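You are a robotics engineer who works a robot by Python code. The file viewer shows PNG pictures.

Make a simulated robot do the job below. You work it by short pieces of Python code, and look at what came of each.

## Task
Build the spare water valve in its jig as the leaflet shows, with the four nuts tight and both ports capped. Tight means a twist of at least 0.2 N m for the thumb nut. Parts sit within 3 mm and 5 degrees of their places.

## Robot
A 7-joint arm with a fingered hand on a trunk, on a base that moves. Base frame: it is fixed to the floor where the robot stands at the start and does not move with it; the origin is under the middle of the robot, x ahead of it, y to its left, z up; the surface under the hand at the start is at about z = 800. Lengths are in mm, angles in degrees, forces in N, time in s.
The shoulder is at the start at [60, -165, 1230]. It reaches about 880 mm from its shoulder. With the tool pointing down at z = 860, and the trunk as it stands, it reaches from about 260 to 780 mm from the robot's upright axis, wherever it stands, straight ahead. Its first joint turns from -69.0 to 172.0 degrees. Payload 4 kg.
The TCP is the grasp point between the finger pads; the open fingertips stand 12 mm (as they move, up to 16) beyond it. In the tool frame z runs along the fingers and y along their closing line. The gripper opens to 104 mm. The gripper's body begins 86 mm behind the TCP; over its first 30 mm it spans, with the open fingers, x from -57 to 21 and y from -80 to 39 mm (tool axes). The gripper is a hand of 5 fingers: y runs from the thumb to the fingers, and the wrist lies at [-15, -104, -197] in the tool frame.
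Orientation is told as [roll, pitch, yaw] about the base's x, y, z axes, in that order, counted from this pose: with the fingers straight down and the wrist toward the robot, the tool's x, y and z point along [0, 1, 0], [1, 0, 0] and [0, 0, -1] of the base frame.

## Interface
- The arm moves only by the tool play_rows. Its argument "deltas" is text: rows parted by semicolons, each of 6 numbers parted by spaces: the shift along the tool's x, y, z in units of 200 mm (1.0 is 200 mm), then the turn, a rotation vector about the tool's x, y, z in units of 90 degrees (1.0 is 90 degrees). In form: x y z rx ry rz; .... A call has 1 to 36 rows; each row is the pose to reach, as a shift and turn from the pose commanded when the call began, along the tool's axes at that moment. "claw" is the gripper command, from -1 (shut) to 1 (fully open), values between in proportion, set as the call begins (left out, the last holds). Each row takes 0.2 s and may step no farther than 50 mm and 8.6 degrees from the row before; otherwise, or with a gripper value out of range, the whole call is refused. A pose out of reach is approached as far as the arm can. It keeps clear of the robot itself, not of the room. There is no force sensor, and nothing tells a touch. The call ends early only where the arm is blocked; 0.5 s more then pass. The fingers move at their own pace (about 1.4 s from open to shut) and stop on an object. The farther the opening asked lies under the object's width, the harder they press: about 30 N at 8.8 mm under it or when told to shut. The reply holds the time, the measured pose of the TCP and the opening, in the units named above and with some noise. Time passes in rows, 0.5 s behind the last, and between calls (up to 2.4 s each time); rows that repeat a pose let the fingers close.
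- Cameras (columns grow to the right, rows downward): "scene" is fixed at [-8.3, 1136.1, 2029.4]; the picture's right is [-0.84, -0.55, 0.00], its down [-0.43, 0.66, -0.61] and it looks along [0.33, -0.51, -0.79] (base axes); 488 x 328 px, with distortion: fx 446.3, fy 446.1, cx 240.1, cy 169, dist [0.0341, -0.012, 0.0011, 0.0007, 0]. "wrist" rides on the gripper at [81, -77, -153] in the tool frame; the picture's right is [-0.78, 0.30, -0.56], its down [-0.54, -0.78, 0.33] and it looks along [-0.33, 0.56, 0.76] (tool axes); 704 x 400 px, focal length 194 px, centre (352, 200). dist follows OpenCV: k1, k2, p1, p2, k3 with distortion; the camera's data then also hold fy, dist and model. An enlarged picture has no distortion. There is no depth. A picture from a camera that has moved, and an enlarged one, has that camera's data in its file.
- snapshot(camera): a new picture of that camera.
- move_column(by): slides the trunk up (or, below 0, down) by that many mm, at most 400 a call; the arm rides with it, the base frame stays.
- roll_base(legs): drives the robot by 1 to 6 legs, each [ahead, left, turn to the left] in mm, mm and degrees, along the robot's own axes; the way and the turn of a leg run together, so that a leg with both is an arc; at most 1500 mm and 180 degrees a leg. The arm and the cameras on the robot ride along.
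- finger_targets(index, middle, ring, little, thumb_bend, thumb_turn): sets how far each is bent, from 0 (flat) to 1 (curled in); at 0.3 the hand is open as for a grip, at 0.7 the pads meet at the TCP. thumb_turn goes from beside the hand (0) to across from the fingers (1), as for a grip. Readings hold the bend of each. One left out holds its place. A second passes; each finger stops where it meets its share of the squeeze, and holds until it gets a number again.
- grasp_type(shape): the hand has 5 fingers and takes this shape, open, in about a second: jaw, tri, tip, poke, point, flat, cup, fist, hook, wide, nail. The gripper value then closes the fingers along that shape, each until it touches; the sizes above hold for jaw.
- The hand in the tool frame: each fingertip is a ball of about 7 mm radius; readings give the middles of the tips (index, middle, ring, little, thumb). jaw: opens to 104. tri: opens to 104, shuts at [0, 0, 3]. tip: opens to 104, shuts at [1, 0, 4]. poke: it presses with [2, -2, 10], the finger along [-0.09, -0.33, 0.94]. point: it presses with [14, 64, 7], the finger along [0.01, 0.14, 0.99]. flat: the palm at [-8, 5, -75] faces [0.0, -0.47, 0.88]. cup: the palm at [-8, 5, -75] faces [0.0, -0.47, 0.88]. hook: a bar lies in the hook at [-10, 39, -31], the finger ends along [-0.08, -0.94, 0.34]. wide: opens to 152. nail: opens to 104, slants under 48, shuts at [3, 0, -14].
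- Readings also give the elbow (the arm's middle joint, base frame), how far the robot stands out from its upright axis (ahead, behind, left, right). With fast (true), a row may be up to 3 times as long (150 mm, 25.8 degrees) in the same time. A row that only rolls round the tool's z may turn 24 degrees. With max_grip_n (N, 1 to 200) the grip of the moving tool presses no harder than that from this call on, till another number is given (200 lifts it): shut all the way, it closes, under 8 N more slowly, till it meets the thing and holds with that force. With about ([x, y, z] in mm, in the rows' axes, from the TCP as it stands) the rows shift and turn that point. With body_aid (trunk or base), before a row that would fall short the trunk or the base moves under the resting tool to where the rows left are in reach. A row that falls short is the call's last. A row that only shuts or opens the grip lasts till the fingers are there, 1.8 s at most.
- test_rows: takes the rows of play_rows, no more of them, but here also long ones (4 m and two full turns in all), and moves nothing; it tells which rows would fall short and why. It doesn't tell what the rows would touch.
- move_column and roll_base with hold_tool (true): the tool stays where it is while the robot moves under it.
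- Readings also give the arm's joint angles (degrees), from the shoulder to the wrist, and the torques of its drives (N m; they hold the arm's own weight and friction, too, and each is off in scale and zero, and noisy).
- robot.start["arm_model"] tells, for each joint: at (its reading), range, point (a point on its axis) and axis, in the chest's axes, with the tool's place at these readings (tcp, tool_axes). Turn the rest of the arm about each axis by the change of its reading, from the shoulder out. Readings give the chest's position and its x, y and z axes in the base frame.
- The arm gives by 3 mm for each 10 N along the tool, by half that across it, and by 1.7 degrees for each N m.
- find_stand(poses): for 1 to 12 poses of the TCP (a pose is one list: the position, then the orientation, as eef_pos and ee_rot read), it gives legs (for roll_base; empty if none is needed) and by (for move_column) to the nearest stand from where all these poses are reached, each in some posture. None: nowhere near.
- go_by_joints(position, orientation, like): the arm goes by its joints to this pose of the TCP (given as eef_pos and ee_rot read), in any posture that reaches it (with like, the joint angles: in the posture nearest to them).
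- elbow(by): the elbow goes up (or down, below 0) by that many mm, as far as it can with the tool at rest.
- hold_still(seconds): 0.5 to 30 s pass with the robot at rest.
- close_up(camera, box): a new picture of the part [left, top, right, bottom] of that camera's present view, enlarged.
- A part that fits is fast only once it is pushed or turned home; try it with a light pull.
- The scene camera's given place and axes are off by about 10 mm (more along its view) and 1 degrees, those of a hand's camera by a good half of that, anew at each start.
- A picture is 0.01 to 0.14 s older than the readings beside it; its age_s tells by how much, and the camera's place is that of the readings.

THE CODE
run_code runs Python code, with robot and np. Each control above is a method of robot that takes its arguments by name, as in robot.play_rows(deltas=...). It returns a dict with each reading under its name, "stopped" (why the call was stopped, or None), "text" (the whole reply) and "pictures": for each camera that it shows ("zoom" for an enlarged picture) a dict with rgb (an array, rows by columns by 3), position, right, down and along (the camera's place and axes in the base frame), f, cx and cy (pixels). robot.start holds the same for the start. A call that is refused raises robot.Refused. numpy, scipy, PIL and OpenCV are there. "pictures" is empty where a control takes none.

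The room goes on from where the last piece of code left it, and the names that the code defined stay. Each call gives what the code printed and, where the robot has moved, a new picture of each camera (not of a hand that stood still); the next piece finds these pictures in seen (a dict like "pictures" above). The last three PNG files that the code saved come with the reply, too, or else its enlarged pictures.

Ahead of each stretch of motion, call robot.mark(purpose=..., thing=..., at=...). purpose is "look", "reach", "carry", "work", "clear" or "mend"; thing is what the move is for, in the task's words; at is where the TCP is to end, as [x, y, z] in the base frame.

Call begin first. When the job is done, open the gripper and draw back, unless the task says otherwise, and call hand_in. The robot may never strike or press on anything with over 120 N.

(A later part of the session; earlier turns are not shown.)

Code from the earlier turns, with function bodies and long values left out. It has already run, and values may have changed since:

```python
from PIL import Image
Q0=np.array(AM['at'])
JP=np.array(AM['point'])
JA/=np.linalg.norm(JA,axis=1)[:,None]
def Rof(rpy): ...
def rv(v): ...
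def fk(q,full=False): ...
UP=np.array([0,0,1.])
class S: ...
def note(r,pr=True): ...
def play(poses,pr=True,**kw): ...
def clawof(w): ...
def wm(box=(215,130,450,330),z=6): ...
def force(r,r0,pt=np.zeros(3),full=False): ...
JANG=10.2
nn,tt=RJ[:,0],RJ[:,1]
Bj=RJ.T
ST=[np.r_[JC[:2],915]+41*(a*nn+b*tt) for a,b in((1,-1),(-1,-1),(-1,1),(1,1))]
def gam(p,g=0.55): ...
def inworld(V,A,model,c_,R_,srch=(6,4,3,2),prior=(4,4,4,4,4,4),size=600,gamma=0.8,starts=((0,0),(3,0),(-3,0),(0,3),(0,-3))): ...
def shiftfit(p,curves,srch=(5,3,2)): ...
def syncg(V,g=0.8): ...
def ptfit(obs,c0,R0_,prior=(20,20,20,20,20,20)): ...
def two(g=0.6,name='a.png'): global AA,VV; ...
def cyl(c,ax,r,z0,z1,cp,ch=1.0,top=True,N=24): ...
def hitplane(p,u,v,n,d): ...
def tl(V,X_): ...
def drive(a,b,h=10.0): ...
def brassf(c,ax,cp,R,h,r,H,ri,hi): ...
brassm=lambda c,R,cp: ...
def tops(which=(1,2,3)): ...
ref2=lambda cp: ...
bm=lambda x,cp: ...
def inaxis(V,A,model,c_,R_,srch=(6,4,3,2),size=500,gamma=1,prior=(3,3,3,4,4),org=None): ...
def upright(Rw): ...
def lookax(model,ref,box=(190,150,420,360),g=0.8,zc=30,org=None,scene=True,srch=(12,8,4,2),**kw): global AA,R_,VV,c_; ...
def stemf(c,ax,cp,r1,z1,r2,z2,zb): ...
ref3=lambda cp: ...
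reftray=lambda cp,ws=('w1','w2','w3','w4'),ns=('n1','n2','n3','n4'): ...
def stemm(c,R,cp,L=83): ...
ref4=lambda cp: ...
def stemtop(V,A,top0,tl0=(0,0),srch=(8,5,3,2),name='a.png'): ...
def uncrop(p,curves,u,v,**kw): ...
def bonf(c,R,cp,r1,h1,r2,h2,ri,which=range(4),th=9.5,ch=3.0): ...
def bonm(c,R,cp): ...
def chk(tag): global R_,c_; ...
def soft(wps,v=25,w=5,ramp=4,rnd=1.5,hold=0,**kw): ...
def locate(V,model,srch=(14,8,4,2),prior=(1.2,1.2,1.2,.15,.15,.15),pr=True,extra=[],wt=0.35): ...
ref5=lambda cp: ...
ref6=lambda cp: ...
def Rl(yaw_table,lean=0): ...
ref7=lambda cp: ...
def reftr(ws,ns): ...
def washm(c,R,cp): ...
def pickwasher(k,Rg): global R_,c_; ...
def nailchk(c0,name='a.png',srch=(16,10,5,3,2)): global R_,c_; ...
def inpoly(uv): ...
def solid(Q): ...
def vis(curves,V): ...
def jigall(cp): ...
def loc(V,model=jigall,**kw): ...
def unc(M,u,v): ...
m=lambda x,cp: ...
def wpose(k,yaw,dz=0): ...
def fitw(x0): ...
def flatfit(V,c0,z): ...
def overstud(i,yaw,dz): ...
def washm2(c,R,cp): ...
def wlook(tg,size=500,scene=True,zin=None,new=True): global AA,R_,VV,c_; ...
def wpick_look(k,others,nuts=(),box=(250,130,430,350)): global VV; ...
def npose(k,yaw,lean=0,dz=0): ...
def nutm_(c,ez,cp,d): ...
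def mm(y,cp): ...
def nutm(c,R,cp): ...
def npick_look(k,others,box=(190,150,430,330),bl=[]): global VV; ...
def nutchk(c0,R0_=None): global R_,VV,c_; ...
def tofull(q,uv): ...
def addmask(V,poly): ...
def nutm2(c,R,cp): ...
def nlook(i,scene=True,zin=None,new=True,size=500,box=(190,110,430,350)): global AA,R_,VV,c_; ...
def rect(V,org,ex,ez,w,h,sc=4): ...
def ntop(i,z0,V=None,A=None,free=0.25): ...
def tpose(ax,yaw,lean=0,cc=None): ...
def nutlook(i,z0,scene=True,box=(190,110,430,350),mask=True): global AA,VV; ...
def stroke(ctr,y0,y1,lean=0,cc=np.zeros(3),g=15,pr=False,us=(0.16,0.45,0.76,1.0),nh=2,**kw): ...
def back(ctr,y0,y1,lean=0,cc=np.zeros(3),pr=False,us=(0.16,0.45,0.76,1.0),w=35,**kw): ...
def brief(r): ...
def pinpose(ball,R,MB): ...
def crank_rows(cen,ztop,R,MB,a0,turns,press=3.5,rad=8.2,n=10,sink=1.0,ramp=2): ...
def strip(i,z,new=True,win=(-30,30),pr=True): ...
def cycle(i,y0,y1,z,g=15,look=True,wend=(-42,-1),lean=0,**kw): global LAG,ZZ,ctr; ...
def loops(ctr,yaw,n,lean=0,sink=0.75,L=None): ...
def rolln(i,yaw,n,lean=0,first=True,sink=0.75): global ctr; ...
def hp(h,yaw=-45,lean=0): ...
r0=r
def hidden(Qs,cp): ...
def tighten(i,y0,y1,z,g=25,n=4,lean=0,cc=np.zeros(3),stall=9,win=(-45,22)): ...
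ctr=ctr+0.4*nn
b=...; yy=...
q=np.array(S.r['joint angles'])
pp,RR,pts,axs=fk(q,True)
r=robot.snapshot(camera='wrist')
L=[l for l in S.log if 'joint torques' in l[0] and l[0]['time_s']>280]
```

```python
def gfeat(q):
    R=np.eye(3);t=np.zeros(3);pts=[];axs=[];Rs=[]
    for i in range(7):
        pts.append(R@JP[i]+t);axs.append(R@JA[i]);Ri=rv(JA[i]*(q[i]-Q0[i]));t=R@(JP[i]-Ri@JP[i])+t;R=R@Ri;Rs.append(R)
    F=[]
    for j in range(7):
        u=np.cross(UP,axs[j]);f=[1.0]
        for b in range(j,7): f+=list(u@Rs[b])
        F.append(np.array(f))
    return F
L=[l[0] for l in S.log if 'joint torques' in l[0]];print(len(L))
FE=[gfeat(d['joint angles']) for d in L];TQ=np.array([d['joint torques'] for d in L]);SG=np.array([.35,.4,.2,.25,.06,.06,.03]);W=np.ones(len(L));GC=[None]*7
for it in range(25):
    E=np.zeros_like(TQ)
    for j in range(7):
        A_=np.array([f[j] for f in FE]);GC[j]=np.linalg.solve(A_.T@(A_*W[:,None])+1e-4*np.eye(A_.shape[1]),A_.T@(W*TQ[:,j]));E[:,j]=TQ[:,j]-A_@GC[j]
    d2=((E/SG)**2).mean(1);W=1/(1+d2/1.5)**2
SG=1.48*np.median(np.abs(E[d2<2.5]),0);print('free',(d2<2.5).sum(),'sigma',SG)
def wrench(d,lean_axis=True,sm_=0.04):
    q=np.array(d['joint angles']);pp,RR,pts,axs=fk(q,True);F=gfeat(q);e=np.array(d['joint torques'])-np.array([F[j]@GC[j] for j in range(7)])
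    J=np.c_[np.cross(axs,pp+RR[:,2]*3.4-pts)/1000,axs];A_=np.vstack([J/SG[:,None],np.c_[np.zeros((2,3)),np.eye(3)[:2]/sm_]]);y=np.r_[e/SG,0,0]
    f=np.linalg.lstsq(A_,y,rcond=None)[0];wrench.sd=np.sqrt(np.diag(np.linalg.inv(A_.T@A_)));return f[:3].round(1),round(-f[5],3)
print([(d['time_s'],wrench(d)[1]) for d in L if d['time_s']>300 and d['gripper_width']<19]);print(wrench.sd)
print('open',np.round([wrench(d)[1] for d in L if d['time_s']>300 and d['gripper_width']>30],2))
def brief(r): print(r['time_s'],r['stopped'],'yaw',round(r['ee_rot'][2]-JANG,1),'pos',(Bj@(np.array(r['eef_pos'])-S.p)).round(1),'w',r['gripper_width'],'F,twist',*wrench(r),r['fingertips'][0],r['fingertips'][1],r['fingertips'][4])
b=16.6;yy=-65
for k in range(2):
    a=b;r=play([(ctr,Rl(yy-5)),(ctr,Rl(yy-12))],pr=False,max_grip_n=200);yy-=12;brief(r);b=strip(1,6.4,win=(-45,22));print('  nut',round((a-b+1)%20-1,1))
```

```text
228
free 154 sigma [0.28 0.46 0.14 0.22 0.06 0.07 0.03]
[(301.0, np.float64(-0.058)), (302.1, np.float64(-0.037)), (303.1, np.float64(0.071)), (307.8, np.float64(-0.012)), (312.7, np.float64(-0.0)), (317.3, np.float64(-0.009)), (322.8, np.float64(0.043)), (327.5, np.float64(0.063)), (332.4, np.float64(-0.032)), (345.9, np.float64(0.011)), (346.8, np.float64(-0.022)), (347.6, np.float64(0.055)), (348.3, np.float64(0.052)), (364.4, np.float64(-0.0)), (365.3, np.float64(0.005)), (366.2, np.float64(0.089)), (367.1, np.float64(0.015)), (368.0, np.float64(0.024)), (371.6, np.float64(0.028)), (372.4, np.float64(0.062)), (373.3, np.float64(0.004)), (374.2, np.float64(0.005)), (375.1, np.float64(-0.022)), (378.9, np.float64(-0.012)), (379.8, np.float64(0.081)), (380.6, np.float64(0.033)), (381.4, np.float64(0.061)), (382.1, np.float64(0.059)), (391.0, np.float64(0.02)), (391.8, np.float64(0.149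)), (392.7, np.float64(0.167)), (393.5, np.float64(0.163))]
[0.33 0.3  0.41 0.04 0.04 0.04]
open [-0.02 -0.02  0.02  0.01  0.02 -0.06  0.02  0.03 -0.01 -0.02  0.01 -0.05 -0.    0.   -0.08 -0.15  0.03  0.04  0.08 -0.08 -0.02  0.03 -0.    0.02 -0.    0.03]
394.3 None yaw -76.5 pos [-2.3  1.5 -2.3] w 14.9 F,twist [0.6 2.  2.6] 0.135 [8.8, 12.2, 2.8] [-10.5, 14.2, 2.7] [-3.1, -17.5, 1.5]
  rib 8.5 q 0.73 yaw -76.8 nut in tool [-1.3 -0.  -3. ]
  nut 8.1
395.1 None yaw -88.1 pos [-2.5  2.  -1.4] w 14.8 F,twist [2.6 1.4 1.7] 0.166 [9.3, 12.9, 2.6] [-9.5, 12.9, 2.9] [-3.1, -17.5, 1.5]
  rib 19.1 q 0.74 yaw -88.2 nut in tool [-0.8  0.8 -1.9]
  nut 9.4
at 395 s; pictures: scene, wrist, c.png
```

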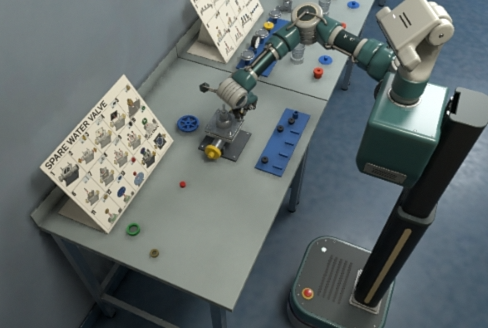

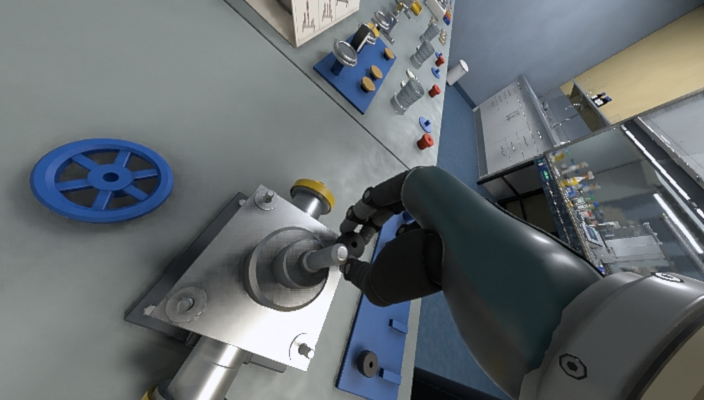

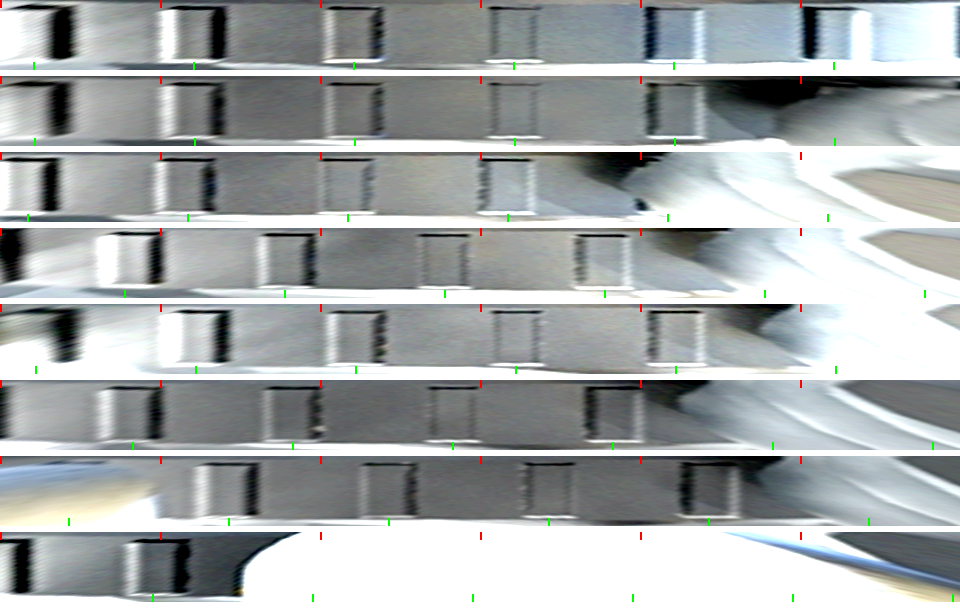

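```python
def tighten(i,y0,y1,z,g=200,n=4,lean=0,cc=np.zeros(3),stall=4,goal=0.30,win=(-45,22)):
    r=play([tpose(ctr,y0,lean,cc)]*3,pr=False,claw=-1,max_grip_n=g);brief(r);b=strip(i,z,win=win,pr=False);ys=np.linspace(y0,y1,n+1);tw=[]
    for k in range(1,n+1):
        a=b;d=ys[k-1]-ys[k]
        r=play([tpose(ctr,ys[k]+d*u,lean,cc) for u in (0.5,0)],pr=False);brief(r);b=strip(i,z,win=win,pr=False);t=(a-b+1)%20-1;tw.append(wrench(r)[1])
        print('  hand',round(d,1),'nut',round(t,1))
        if r['stopped'] or (k>1 and (t<stall or np.mean(tw[-2:])>goal)): break
    return r
r=back(ctr,-17,-89);brief(r);a=strip(1,6.4);o=nutlook(1,6.4,mask=False)
ctr=ctr-UP*0.5
r=tighten(1,-17,-77,6.4)
```

```text
397.4 None yaw -16.3 pos [-2.   1.  -0.2] w 35.1 F,twist [-0.   0.1 -0.1] -0.002 [9.0, 24.5, 4.4] [-7.6, 24.9, 3.6] [0.6, -26.3, 4.1]
  rib 1.7 q 0.76 yaw -16.4 nut in tool [ 1.1 -1.2 -3.4]
nut top [('wrist', np.float64(6.52), np.float64(0.45), 63), ('scene', np.float64(6.57), np.float64(0.22), 61)]
arm err [-1.49  0.71 -0.57] nut in tool [ 0.43 -0.87 -2.5 ]
399.3 None yaw -16.6 pos [-2.4  2.  -1.2] w 13.7 F,twist [1.6 0.1 0.2] 0.013 [8.7, 13.2, 3.3] [-8.2, 13.5, 3.6] [-0.5, -17.1, 3.3]
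400.2 None yaw -31.2 pos [-2.8  2.  -0.6] w 12.4 F,twist [ 2.3 -1.4  1.8] 0.139 [11.0, 12.0, 4.1] [-15.2, 11.1, 1.6] [-4.2, -14.8, 1.7]
  hand 15.0 nut 2.3
401.1 None yaw -46.7 pos [-3.9  0.1 -0.4] w 9.9 F,twist [4.2 1.6 1.7] 0.06 [13.8, 11.7, 4.2] [-9.4, 11.0, 3.7] [-6.8, -14.0, 0.8]
  hand 15.0 nut -0.9
at 401 s; pictures: scene, wrist, b.png, a.png, c.png
```

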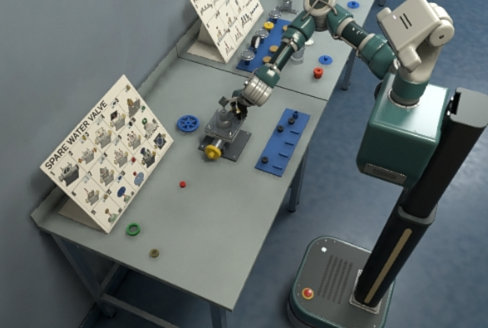

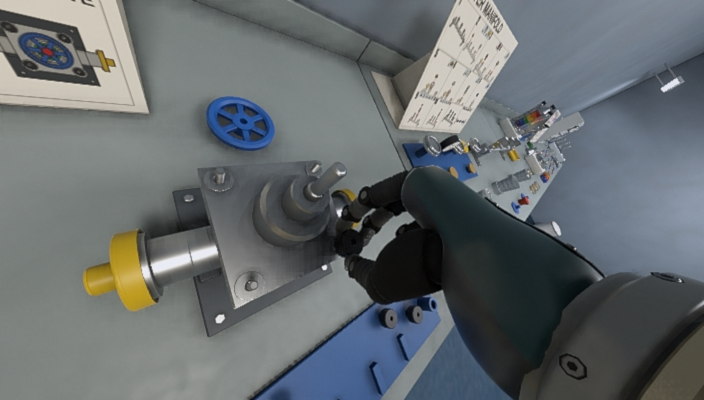

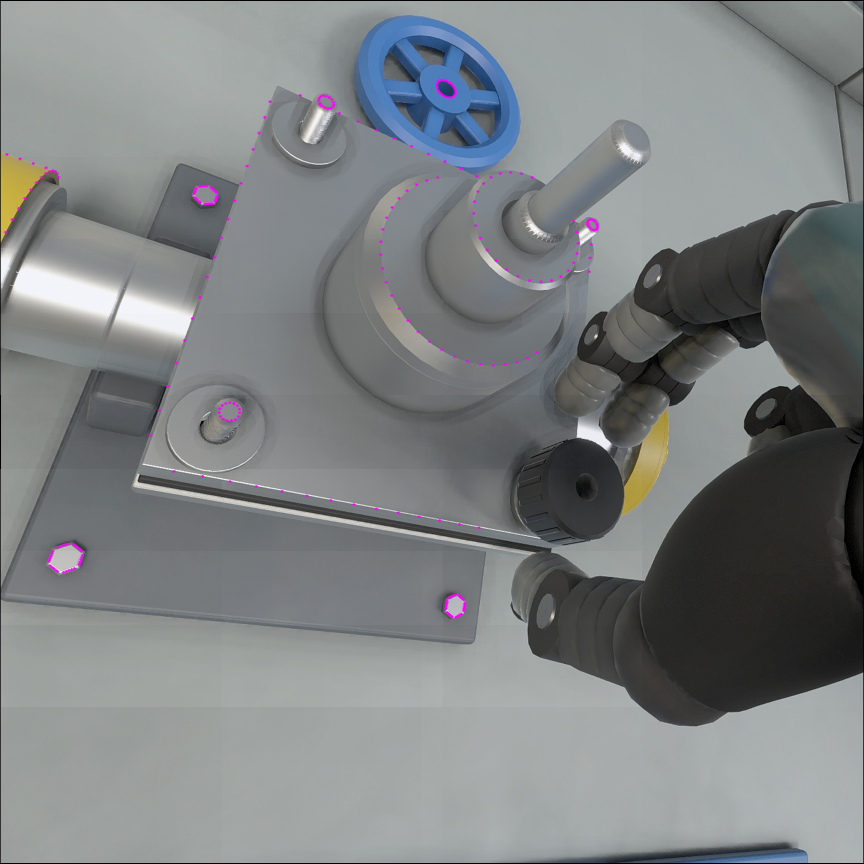

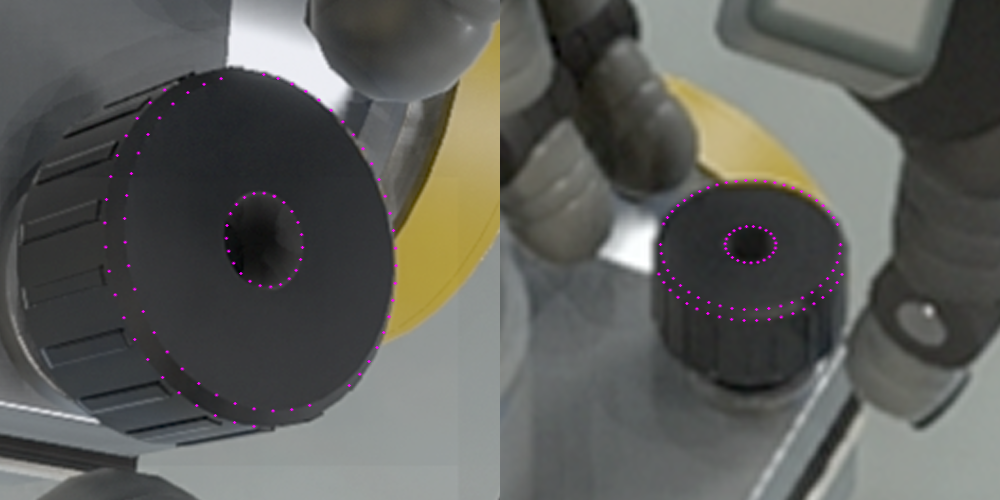

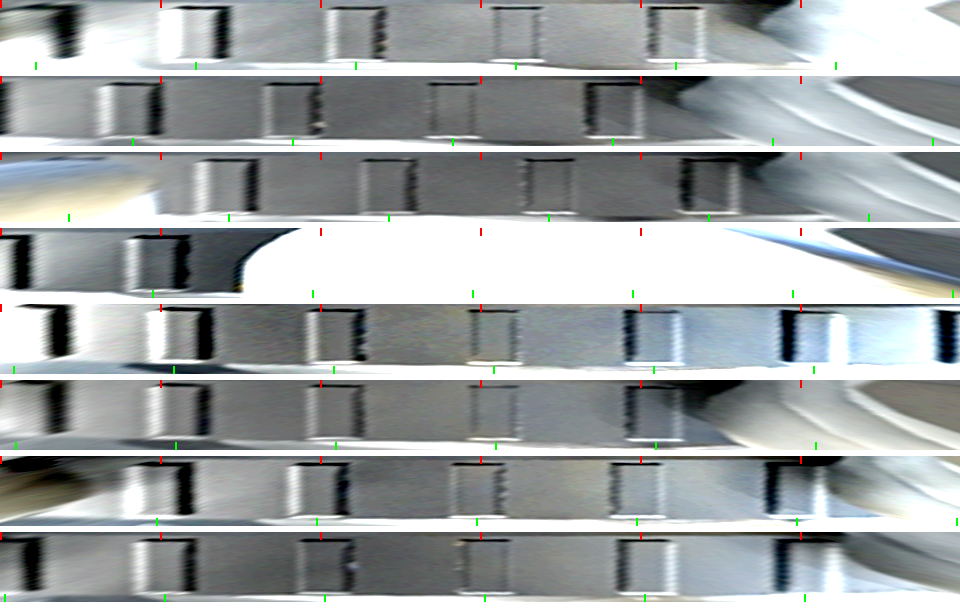

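```python
print(S.r['bend'])
CC=np.array([-5.0,0,0])
ps=[(ctr,Rl(-47))]+[tpose(ctr,y_,0,CC*u) for y_,u in((-41,0.3),(-33,0.7),(-25,1),(-20,1))]
r=play(ps,claw=clawof(35),max_grip_n=25,pr=False);brief(r);print(r['bend'])
a=strip(1,6.5)
r=robot.finger_targets(index=0.5,middle=0.85,thumb_bend=0.85);note(r,False);brief(r);print(r['bend'],r['fingertips'])
b=strip(1,6.5,win=(-45,15))
VV=gam(wm((300,195,420,300)),0.6);Image.fromarray(VV['rgb']).save('a.png')
```

```text
[0.64, 0.67, 1.0, 1.0, 0.63, 1.0]
403.5 None yaw -19.5 pos [-1.9 -0.9 -1.3] w 35.9 F,twist [ 0.4  0.3 -0.8] 0.003 [9.1, 24.0, 3.4] [-9.9, 24.8, 3.7] [0.0, -26.5, 2.9]
[0.56, 0.57, 0.95, 0.97, 0.56, 1.0]
  rib 0.9 q 0.75 yaw -19.7 nut in tool [-4.7 -1.2 -3.5]
404.8 None yaw -19.2 pos [-7.2  4.3 -2.4] w 28.0 F,twist [ 8.1 -4.6  1.7] 0.189 [6.5, 33.2, 3.6] [-11.8, 19.0, 1.1] [2.5, -9.8, 0.6]
[0.5, 0.62, 0.95, 0.97, 0.64, 1.0] [[6.5, 33.2, 3.6], [-11.8, 19.0, 1.1], [-26.0, -6.7, -55.9], [-36.8, -9.8, -62.2], [2.5, -9.8, 0.6]]
  rib 1.4 q 0.41 yaw -19.2 nut in tool [-5.7  4.1 -6.1]
at 405 s; pictures: scene, wrist, c.png, a.png
```

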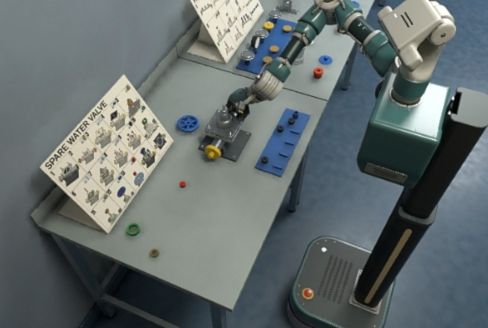

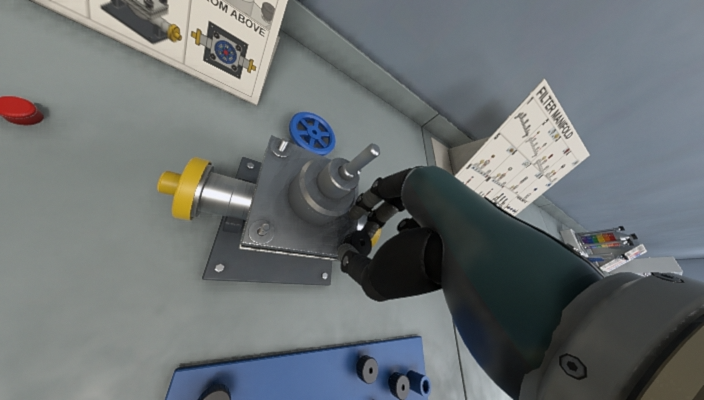

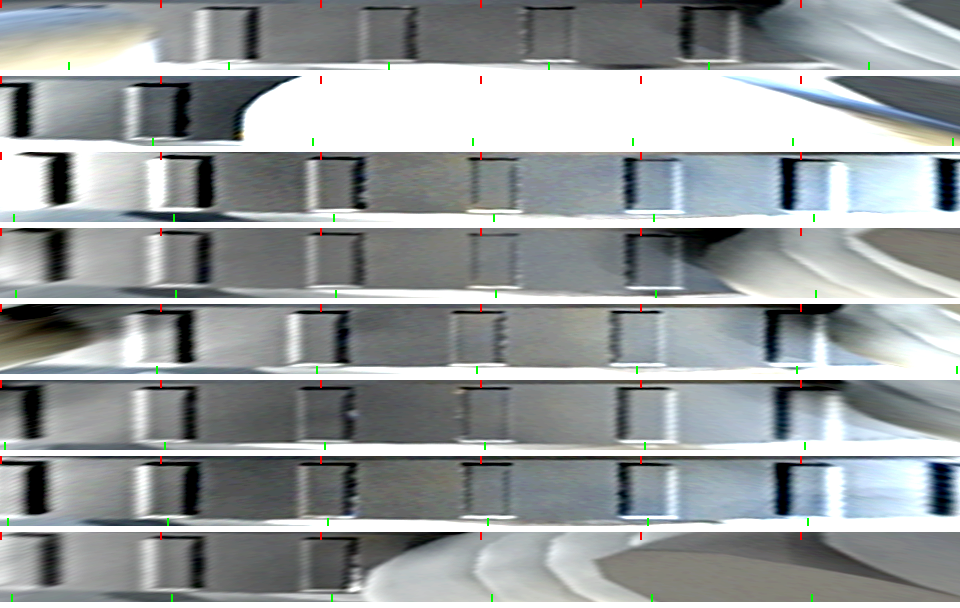

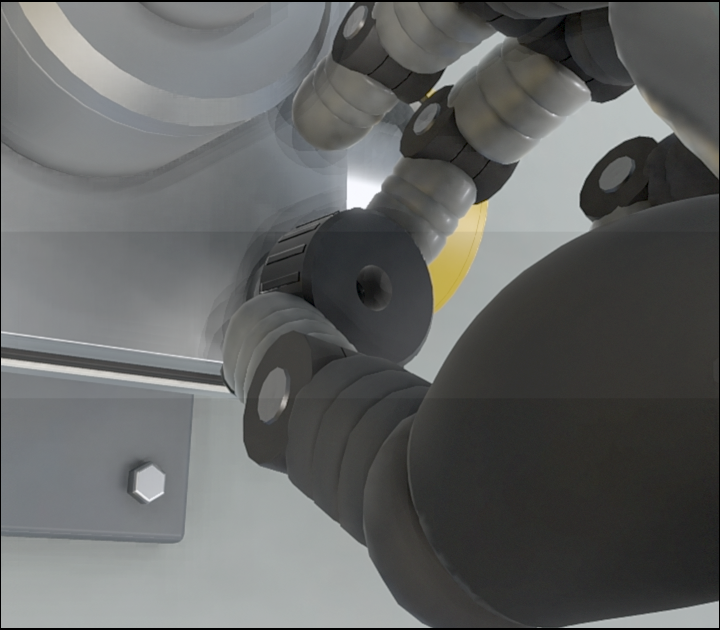

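```python
b=1.0;yy=-20
for k in range(4):
    a=b;r=play([tpose(ctr,yy-5,0,CC),tpose(ctr,yy-11,0,CC)],pr=False);yy-=11;brief(r);b=strip(1,6.5,win=(-48,-2));t=(a-b+1.5)%20-1.5;print('  nut',round(t,1))
    if r['stopped'] or wrench(r)[1]>0.36: break
```

```text
405.5 None yaw -29.8 pos [-6.2  4.6 -2.9] w 29.4 F,twist [ 7.2 -6.9  1.5] 0.239 [6.5, 33.2, 3.6] [-11.5, 19.9, 1.6] [-0.1, -11.3, 0.4]
  rib 0.7 q 0.6 yaw -29.9 nut in tool [-7.   4.6 -5.8]
  nut 0.3
406.2 None yaw -40.9 pos [-3.2  8.  -2.3] w 26.3 F,twist [ 0.8 -9.3  2.6] 0.223 [6.5, 33.2, 3.6] [-11.5, 19.9, 1.6] [3.4, -7.3, -0.6]
  rib 0.8 q 0.41 yaw -41.0 nut in tool [-9.   4.1 -5.8]
  nut -0.1
407.0 None yaw -52.6 pos [-1.3 -3.8 -1.4] w 10.9 F,twist [-1.9  3.7  0.4] -0.026 [6.5, 33.2, 3.6] [-10.9, 10.3, -1.1] [1.5, 21.4, -19.1]
  rib 0.4 q 0.69 yaw -52.8 nut in tool [-2.3 -5.2 -4.4]
  nut 0.4
407.7 None yaw -63.5 pos [-1.7 -3.6 -0.7] w 11.1 F,twist [-1.4  7.7 -0.7] 0.032 [6.5, 33.2, 3.6] [-11.6, 11.3, -1.0] [1.5, 21.4, -19.1]
  rib 0.0 q 0.78 yaw -63.7 nut in tool [-5.  -4.6 -4.3]
  nut 0.4
at 408 s; pictures: scene, wrist, c.png
```

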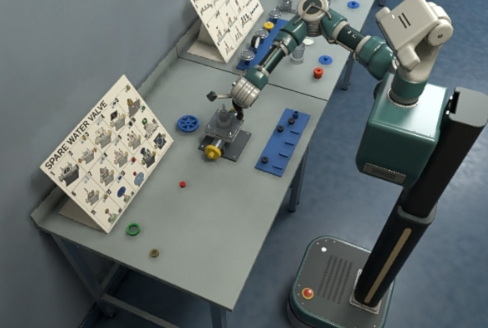

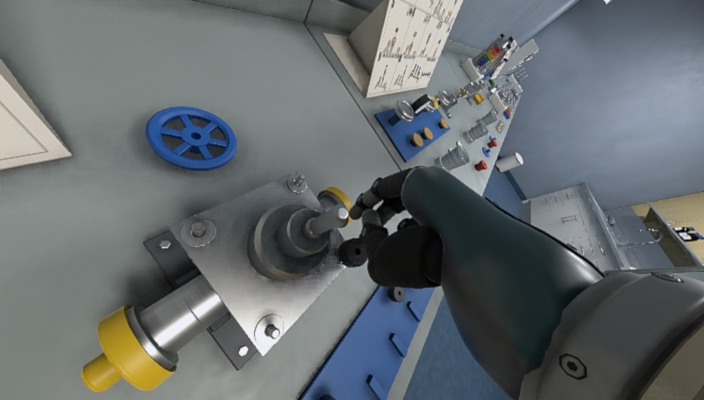

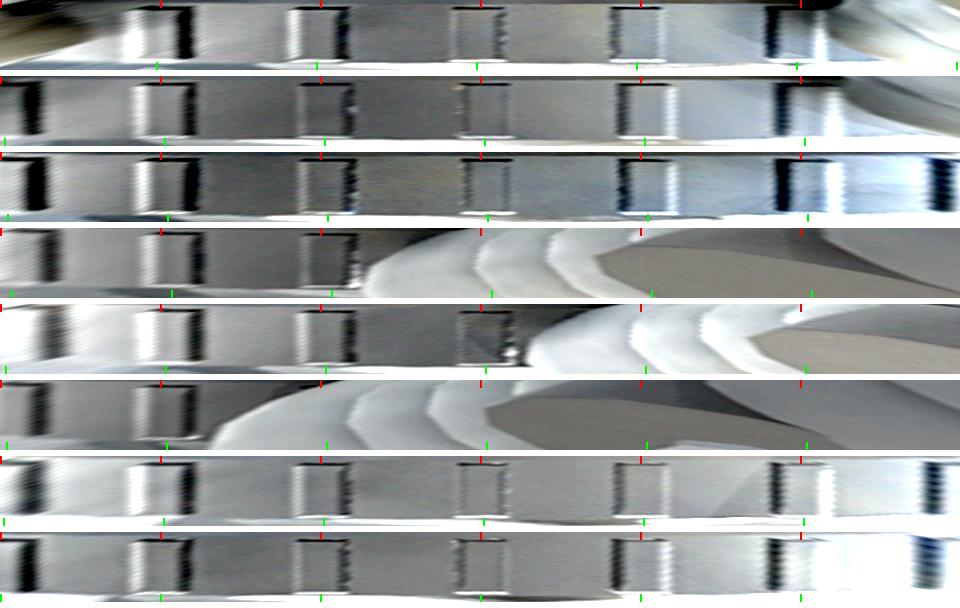

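```python
robot.mark(purpose='mend',thing='thumb nut',at=[float(v) for v in ctr])
p0=S.p.copy();ey=S.R[:,1]
r=play([(p0+ey*4+UP*3,S.R),(p0+ey*7+UP*11,S.R),(p0+ey*6+UP*18,S.R)],pr=False);brief(r)
ctr=np.r_[(ST[1]+2.2*nn-1.3*tt)[:2],918.6];CC=np.array([-2.0,0,0])
ps=[tpose(ctr+UP*18,y_,0,CC) for y_ in(-57,-49,-41,-33)]+[tpose(ctr+UP*z_,y_,0,CC) for z_,y_ in((13,-26),(5,-22),(0,-22))]
r=play(ps,claw=clawof(35),max_grip_n=25,pr=False);brief(r)
a=strip(1,6.5)
def wrench(d,sm_=0.04,ax=None):
    q=np.array(d['joint angles']);pp,RR,pts,axs=fk(q,True);F=gfeat(q);e=np.array(d['joint torques'])-np.array([F[j]@GC[j] for j in range(7)])
    pt=np.array([0,0,3.4])
    if wrench.i is not None:
        Rm=Rof(d['ee_rot']);pt=Rm.T@(np.r_[ST[wrench.i][:2],915.0]-np.array(d['eef_pos']))
        if np.linalg.norm(pt)>30: pt=np.array([0,0,3.4])
    J=np.c_[np.cross(axs,pp+RR@pt-pts)/1000,axs];A_=np.vstack([J/SG[:,None],np.c_[np.zeros((2,3)),np.eye(3)[:2]/sm_]]);y=np.r_[e/SG,0,0]
    f=np.linalg.lstsq(A_,y,rcond=None)[0];return f[:3].round(1),round(float(-f[5]),3)
wrench.i=1
print([(l[0]['time_s'],wrench(l[0])[1],wrench(l[0],0.15)[1]) for l in S.log if 389<l[0].get('time_s',0)<409])
```

```text
408.8 None yaw -63.6 pos [-1.4  2.6 -2.1] w 11.0 F,twist [ 0.2 -0.   0.2] -0.029 [6.5, 33.2, 3.6] [-10.6, 2.4, -6.2] [1.5, 21.4, -19.1]
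410.6 None yaw -21.8 pos [-0.9  0.9 -0.9] w 34.3 F,twist [ 0.5  0.1 -0.9] 0.022 [8.4, 24.9, 3.9] [-9.3, 24.0, 3.8] [-0.1, -24.8, 2.9]
  rib 0.5 q 0.75 yaw -21.9 nut in tool [-2.3 -0.9 -3.3]
[(390.1, -0.011, -0.011), (391.0, 0.019, -0.023), (391.8, 0.145, 0.212), (392.7, 0.165, 0.209), (393.5, 0.164, 0.199), (394.3, 0.136, 0.104), (395.1, 0.169, 0.183), (397.4, -0.002, 0.034), (399.3, 0.014, 0.009), (400.2, 0.14, 0.193), (401.1, 0.055, 0.121), (403.5, 0.003, -0.027), (404.8, 0.239, 0.239), (405.5, 0.283, 0.343), (406.2, 0.26, 0.34), (407.0, -0.039, 0.002), (407.7, -0.003, 0.014), (408.8, -0.03, -0.025)]
at 411 s; pictures: scene, wrist, c.png
```

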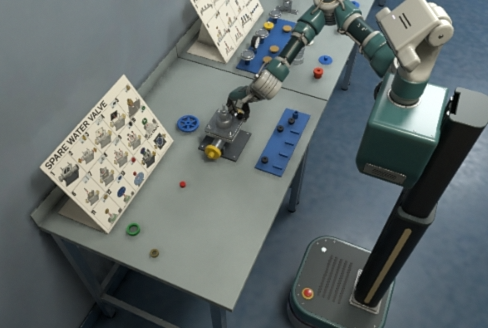

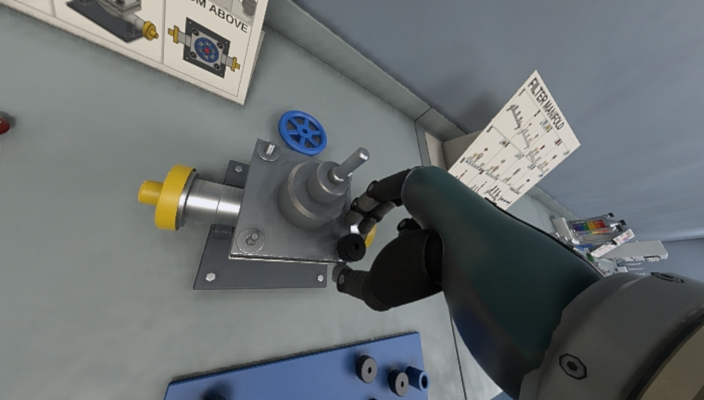

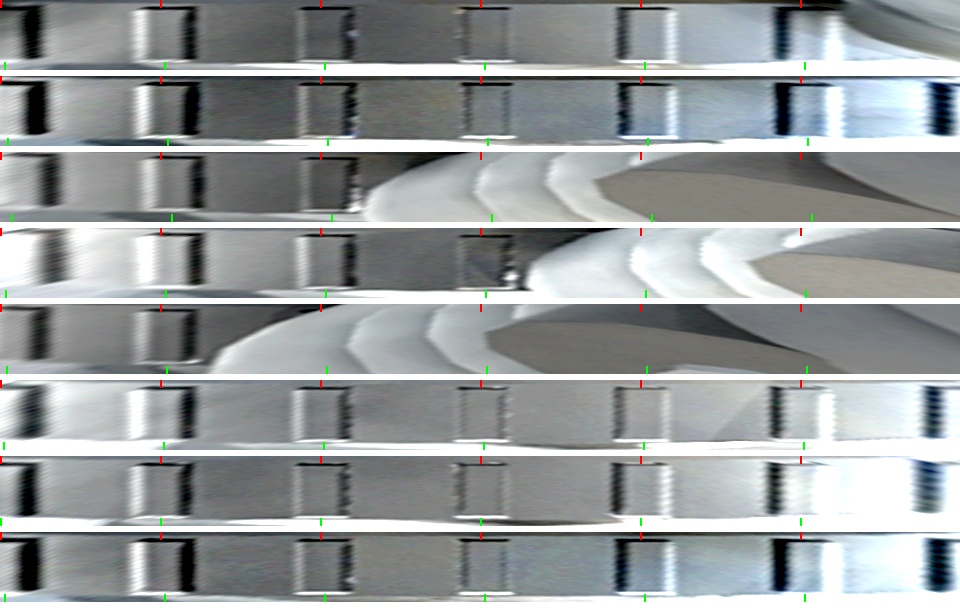

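```python
ctr=ctr-UP*1.2
robot.mark(purpose='work',thing='thumb nut',at=[float(v) for v in ctr])
r=tighten(1,-22,-70,6.5,g=25,n=4,cc=CC,stall=-5,goal=0.33)
```

```text
411.7 None yaw -21.9 pos [-0.4  1.9 -1. ] w 15.7 F,twist [-1.6 -0.2  0.2] 0.01 [10.0, 11.0, 4.2] [-9.0, 16.3, 4.3] [-0.3, -21.9, 2.6]
412.6 None yaw -33.7 pos [-1.1  1.2 -2.8] w 14.2 F,twist [-2.5 -2.3  1.5] 0.081 [8.4, 9.8, 4.5] [-7.5, 15.3, 4.2] [-1.9, -17.3, 3.0]
  hand 12.0 nut 0.0
413.5 None yaw -45.4 pos [-1.7  1.7 -2.9] w 13.3 F,twist [-3.3 -4.1  3.7] 0.14 [10.2, 9.2, 2.9] [-11.1, 15.4, 3.9] [-2.3, -16.4, 2.6]
  hand 12.0 nut 1.1
414.4 None yaw -57.4 pos [-1.7  1.5 -2.9] w 13.0 F,twist [-2.6 -3.2  3.3] 0.174 [11.0, 7.7, 2.6] [-4.0, 16.8, 4.1] [-3.5, -16.1, 2.5]
  hand 12.0 nut 0.4
415.5 None yaw -70.0 pos [ 3.5 -3.   1.8] w 4.2 F,twist [-10.5   6.5  -0.8] 0.005 [8.0, 4.7, 3.4] [-15.1, 8.0, 3.2] [12.6, 2.0, -2.9]
  hand 12.0 nut 5.8
at 415 s; pictures: scene, wrist, c.png
```

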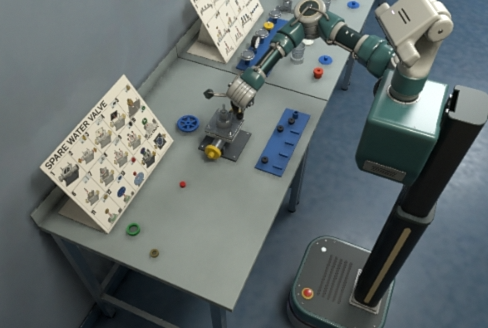

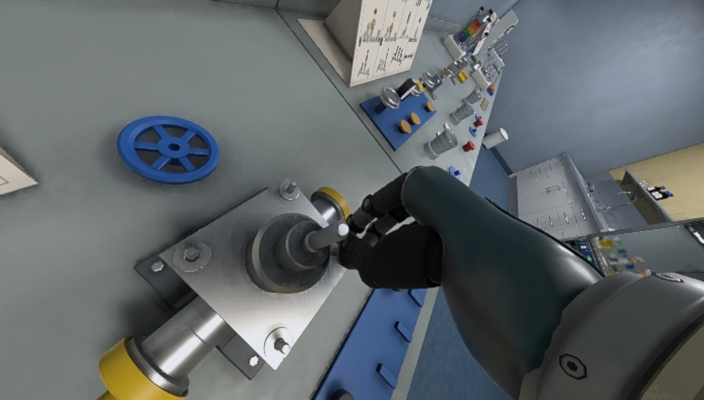

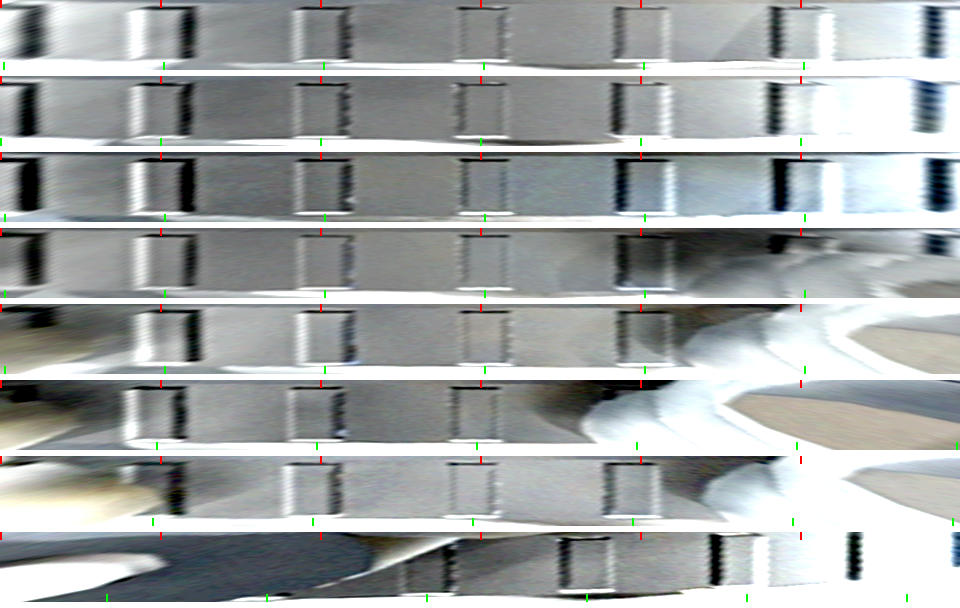

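```python
robot.mark(purpose='clear',thing='thumb nut',at=[float(v) for v in S.p])
r=play([(S.p,S.R)],claw=clawof(37),pr=False);brief(r);print(r['bend'])
a=strip(1,6.5);o=nutlook(1,6.5,mask=False)
```

```text
417.0 None yaw -69.8 pos [-3.4  1.8 -1.4] w 36.9 F,twist [-0.2  0.3  0.7] -0.025 [8.1, 25.9, 3.5] [-8.4, 26.1, 4.0] [-0.5, -27.6, 2.7]
[0.56, 0.56, 0.95, 0.96, 0.56, 1.0]
  rib 0.4 q 0.73 yaw -70.0 nut in tool [-2.3  0.1 -5.6]
nut top [('wrist', np.float64(6.57), np.float64(0.29), 66), ('scene', np.float64(6.48), np.float64(0.49), 39)]
arm err [-1.9   1.47 -1.34] nut in tool [-2.36  0.08 -5.5 ]
at 417 s; pictures: scene, wrist, c.png, b.png, a.png
```

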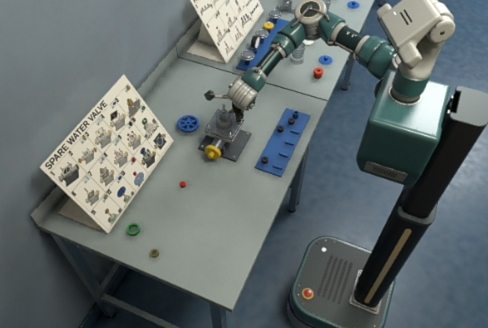

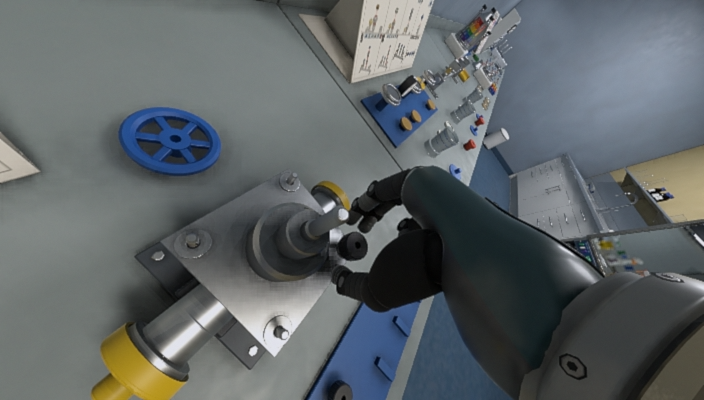

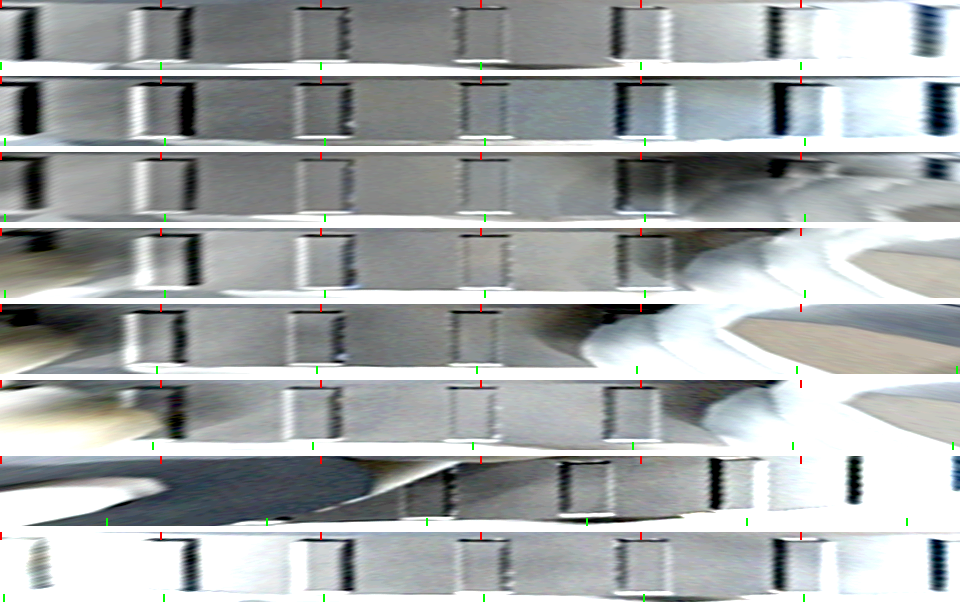

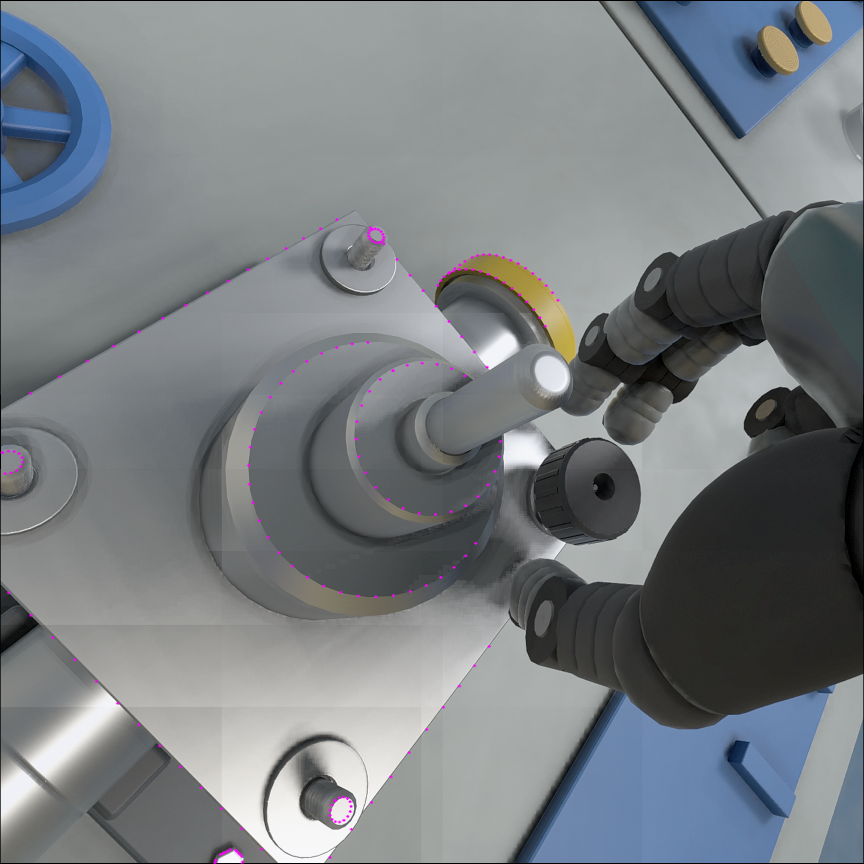

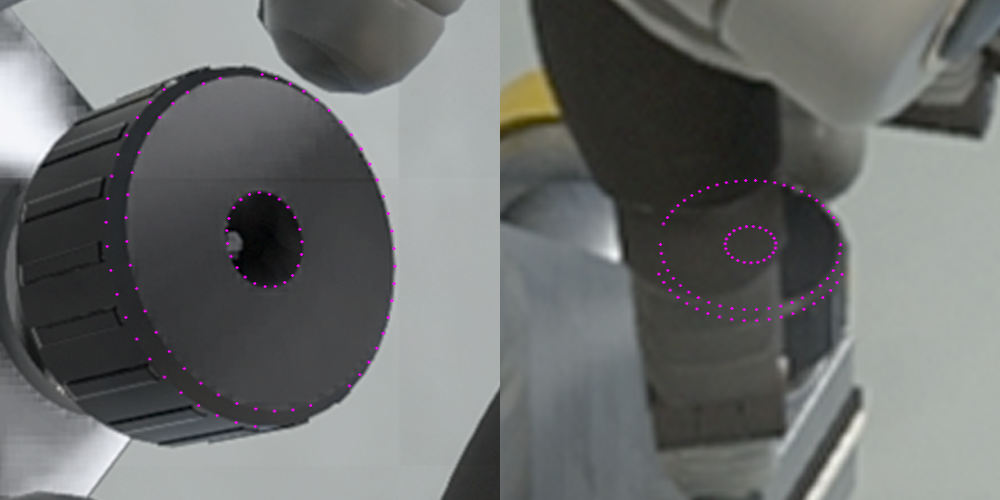

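```python
ctr=np.r_[(ST[1]+1.9*nn-1.4*tt)[:2],918.8];CC=np.array([-1.0,0,0])
c1=tpose(ctr,-30,0,CC)[0]
robot.mark(purpose='work',thing='thumb nut',at=[float(v) for v in c1])
p0=S.p.copy()
r=play([(p0+(c1-p0)*u,Rl(-70+40*u)) for u in(0.2,0.4,0.6,0.8,1.0)],pr=False);brief(r);a=strip(1,6.5)
r=play([(c1,Rl(-30))]*5,pr=False,claw=-1,max_grip_n=25);brief(r)
r=play([(c1,Rl(-53.9)),(c1,Rl(-62))],pr=False);brief(r);b=strip(1,6.5,win=(-45,15))
r=play([(c1,Rl(-62))],claw=clawof(35),pr=False);brief(r);b=strip(1,6.5);print('advanced',(a-b+2)%20-2)
```

```text
418.4 None yaw -29.4 pos [-3.1  1.8 -1.8] w 36.5 F,twist [ 0.2 -0.   0.1] 0.016 [8.1, 25.9, 3.5] [-8.4, 26.1, 4.0] [-0.5, -27.6, 2.7]
  rib 0.2 q 0.73 yaw -29.6 nut in tool [-1.5  0.3 -3.3]
420.9 None yaw -29.7 pos [-2.8  2.1 -1.9] w 14.2 F,twist [-0.8 -2.4  1.3] 0.032 [9.9, 11.2, 3.9] [-8.4, 15.5, 4.2] [1.4, -16.9, 3.3]
421.8 None yaw -61.7 pos [ 0.5  2.3 -1.1] w 12.4 F,twist [-3.9 -3.4  2.7] 0.17 [10.2, 9.5, 3.2] [-7.3, 15.9, 3.8] [-6.2, -14.9, 1.9]
  rib 18.9 q 0.67 yaw -61.9 nut in tool [-3.7  0.3 -3.6]
423.3 None yaw -61.9 pos [-2.6  1.5 -0.9] w 34.0 F,twist [0.  0.2 0.2] -0.005 [8.6, 25.0, 3.7] [-8.7, 24.9, 4.0] [-1.2, -24.6, 3.2]
  rib 19.9 q 0.76 yaw -61.9 nut in tool [-1.3  0.2 -4. ]
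advanced 0.29999999999999716
at 423 s; pictures: scene, wrist, c.png
```

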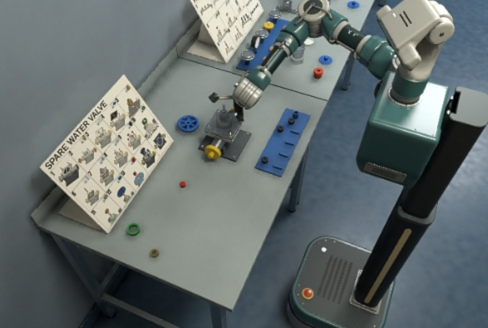

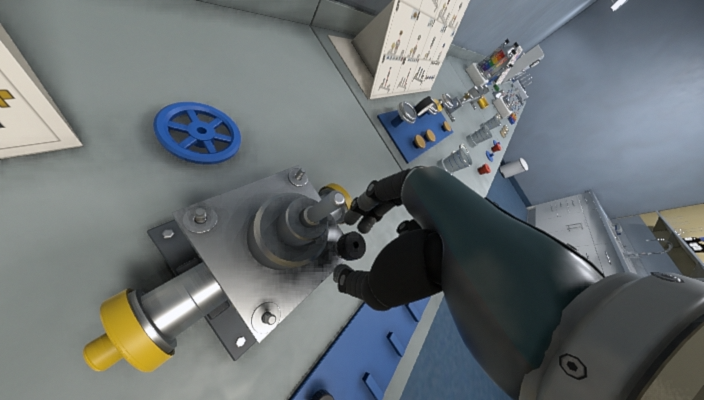

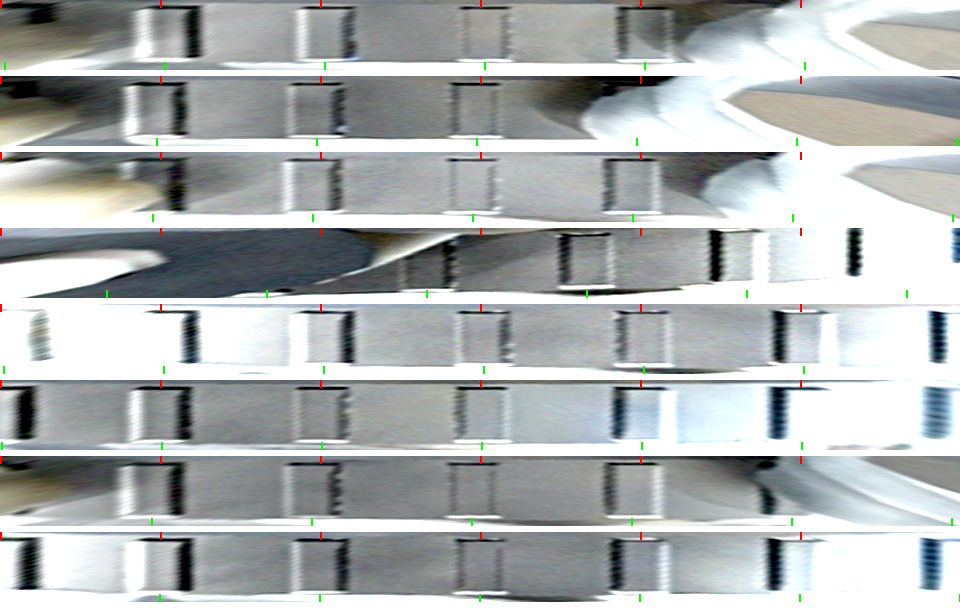

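```python
r=robot.finger_targets(index=0.47,thumb_turn=0.92);note(r,False);brief(r);print(r['bend'],r['fingertips'])
VV=gam(wm((300,195,420,300)),0.6);Image.fromarray(VV['rgb']).save('a.png')
```

```text
424.2 None yaw -61.7 pos [-2.5  1.7 -0.8] w 47.8 F,twist [ 0.1 -0.1  0.1] 0.001 [5.5, 35.9, 3.8] [-8.9, 25.3, 4.2] [10.1, -26.4, 3.2]
[0.47, 0.56, 0.96, 0.96, 0.56, 0.95] [[5.5, 35.9, 3.8], [-8.9, 25.3, 4.2], [-24.9, -8.3, -55.9], [-35.1, -8.2, -62.3], [10.1, -26.4, 3.2]]
at 424 s; pictures: scene, wrist, a.png
```

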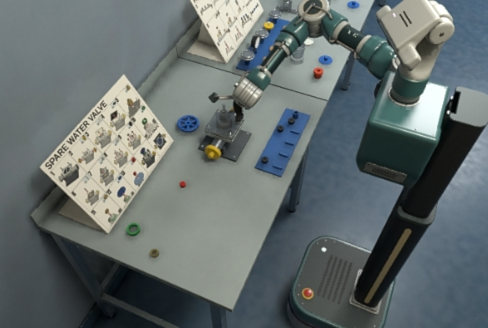

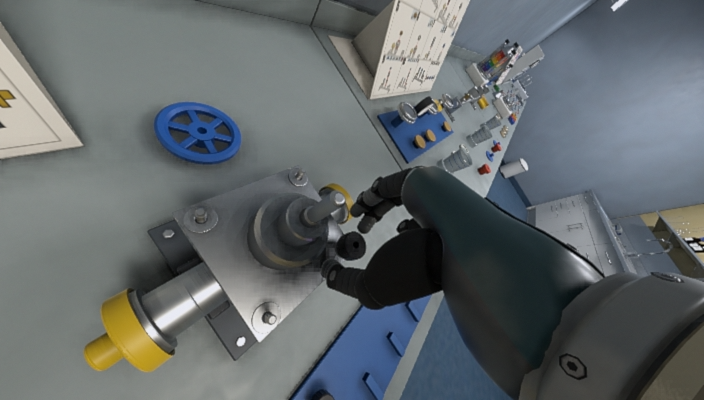

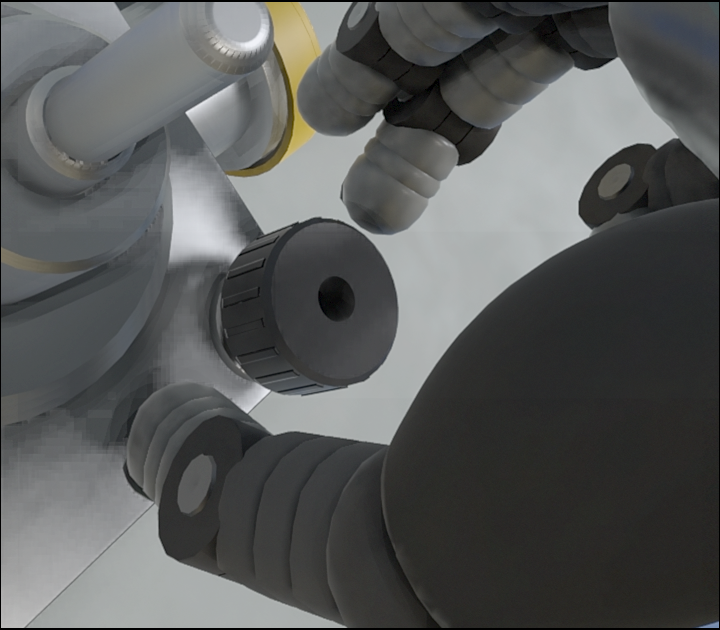

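```python
r=play([(S.p+S.R[:,1]*2.5-UP*1.0,S.R)],max_grip_n=200,pr=False);a=strip(1,6.5)
r=robot.finger_targets(middle=0.76,thumb_bend=0.76,thumb_turn=0.945);note(r,False);brief(r);print(r['bend'],wrench(r,0.15))
b=strip(1,6.5,win=(-48,-15))
VV=gam(wm((300,195,420,300)),0.6);Image.fromarray(VV['rgb']).save('a.png')
```

```text
rib 19.9 q 0.76 yaw -61.9 nut in tool [-1.6 -3.4 -6.1]
426.0 None yaw -61.9 pos [-1.3 -3.  -2.5] w 9.1 F,twist [0.4 5.4 0.5] -0.043 [5.5, 35.9, 3.8] [-10.6, 7.1, -2.0] [5.5, 14.8, -6.2]
[0.47, 0.72, 0.96, 0.96, 0.8, 1.0] (array([0.7, 5.5, 0.5]), -0.008)
  rib 19.5 q 0.75 yaw -62.1 nut in tool [ 0.3 -6.2 -6. ]
at 426 s; pictures: scene, wrist, c.png, a.png
```

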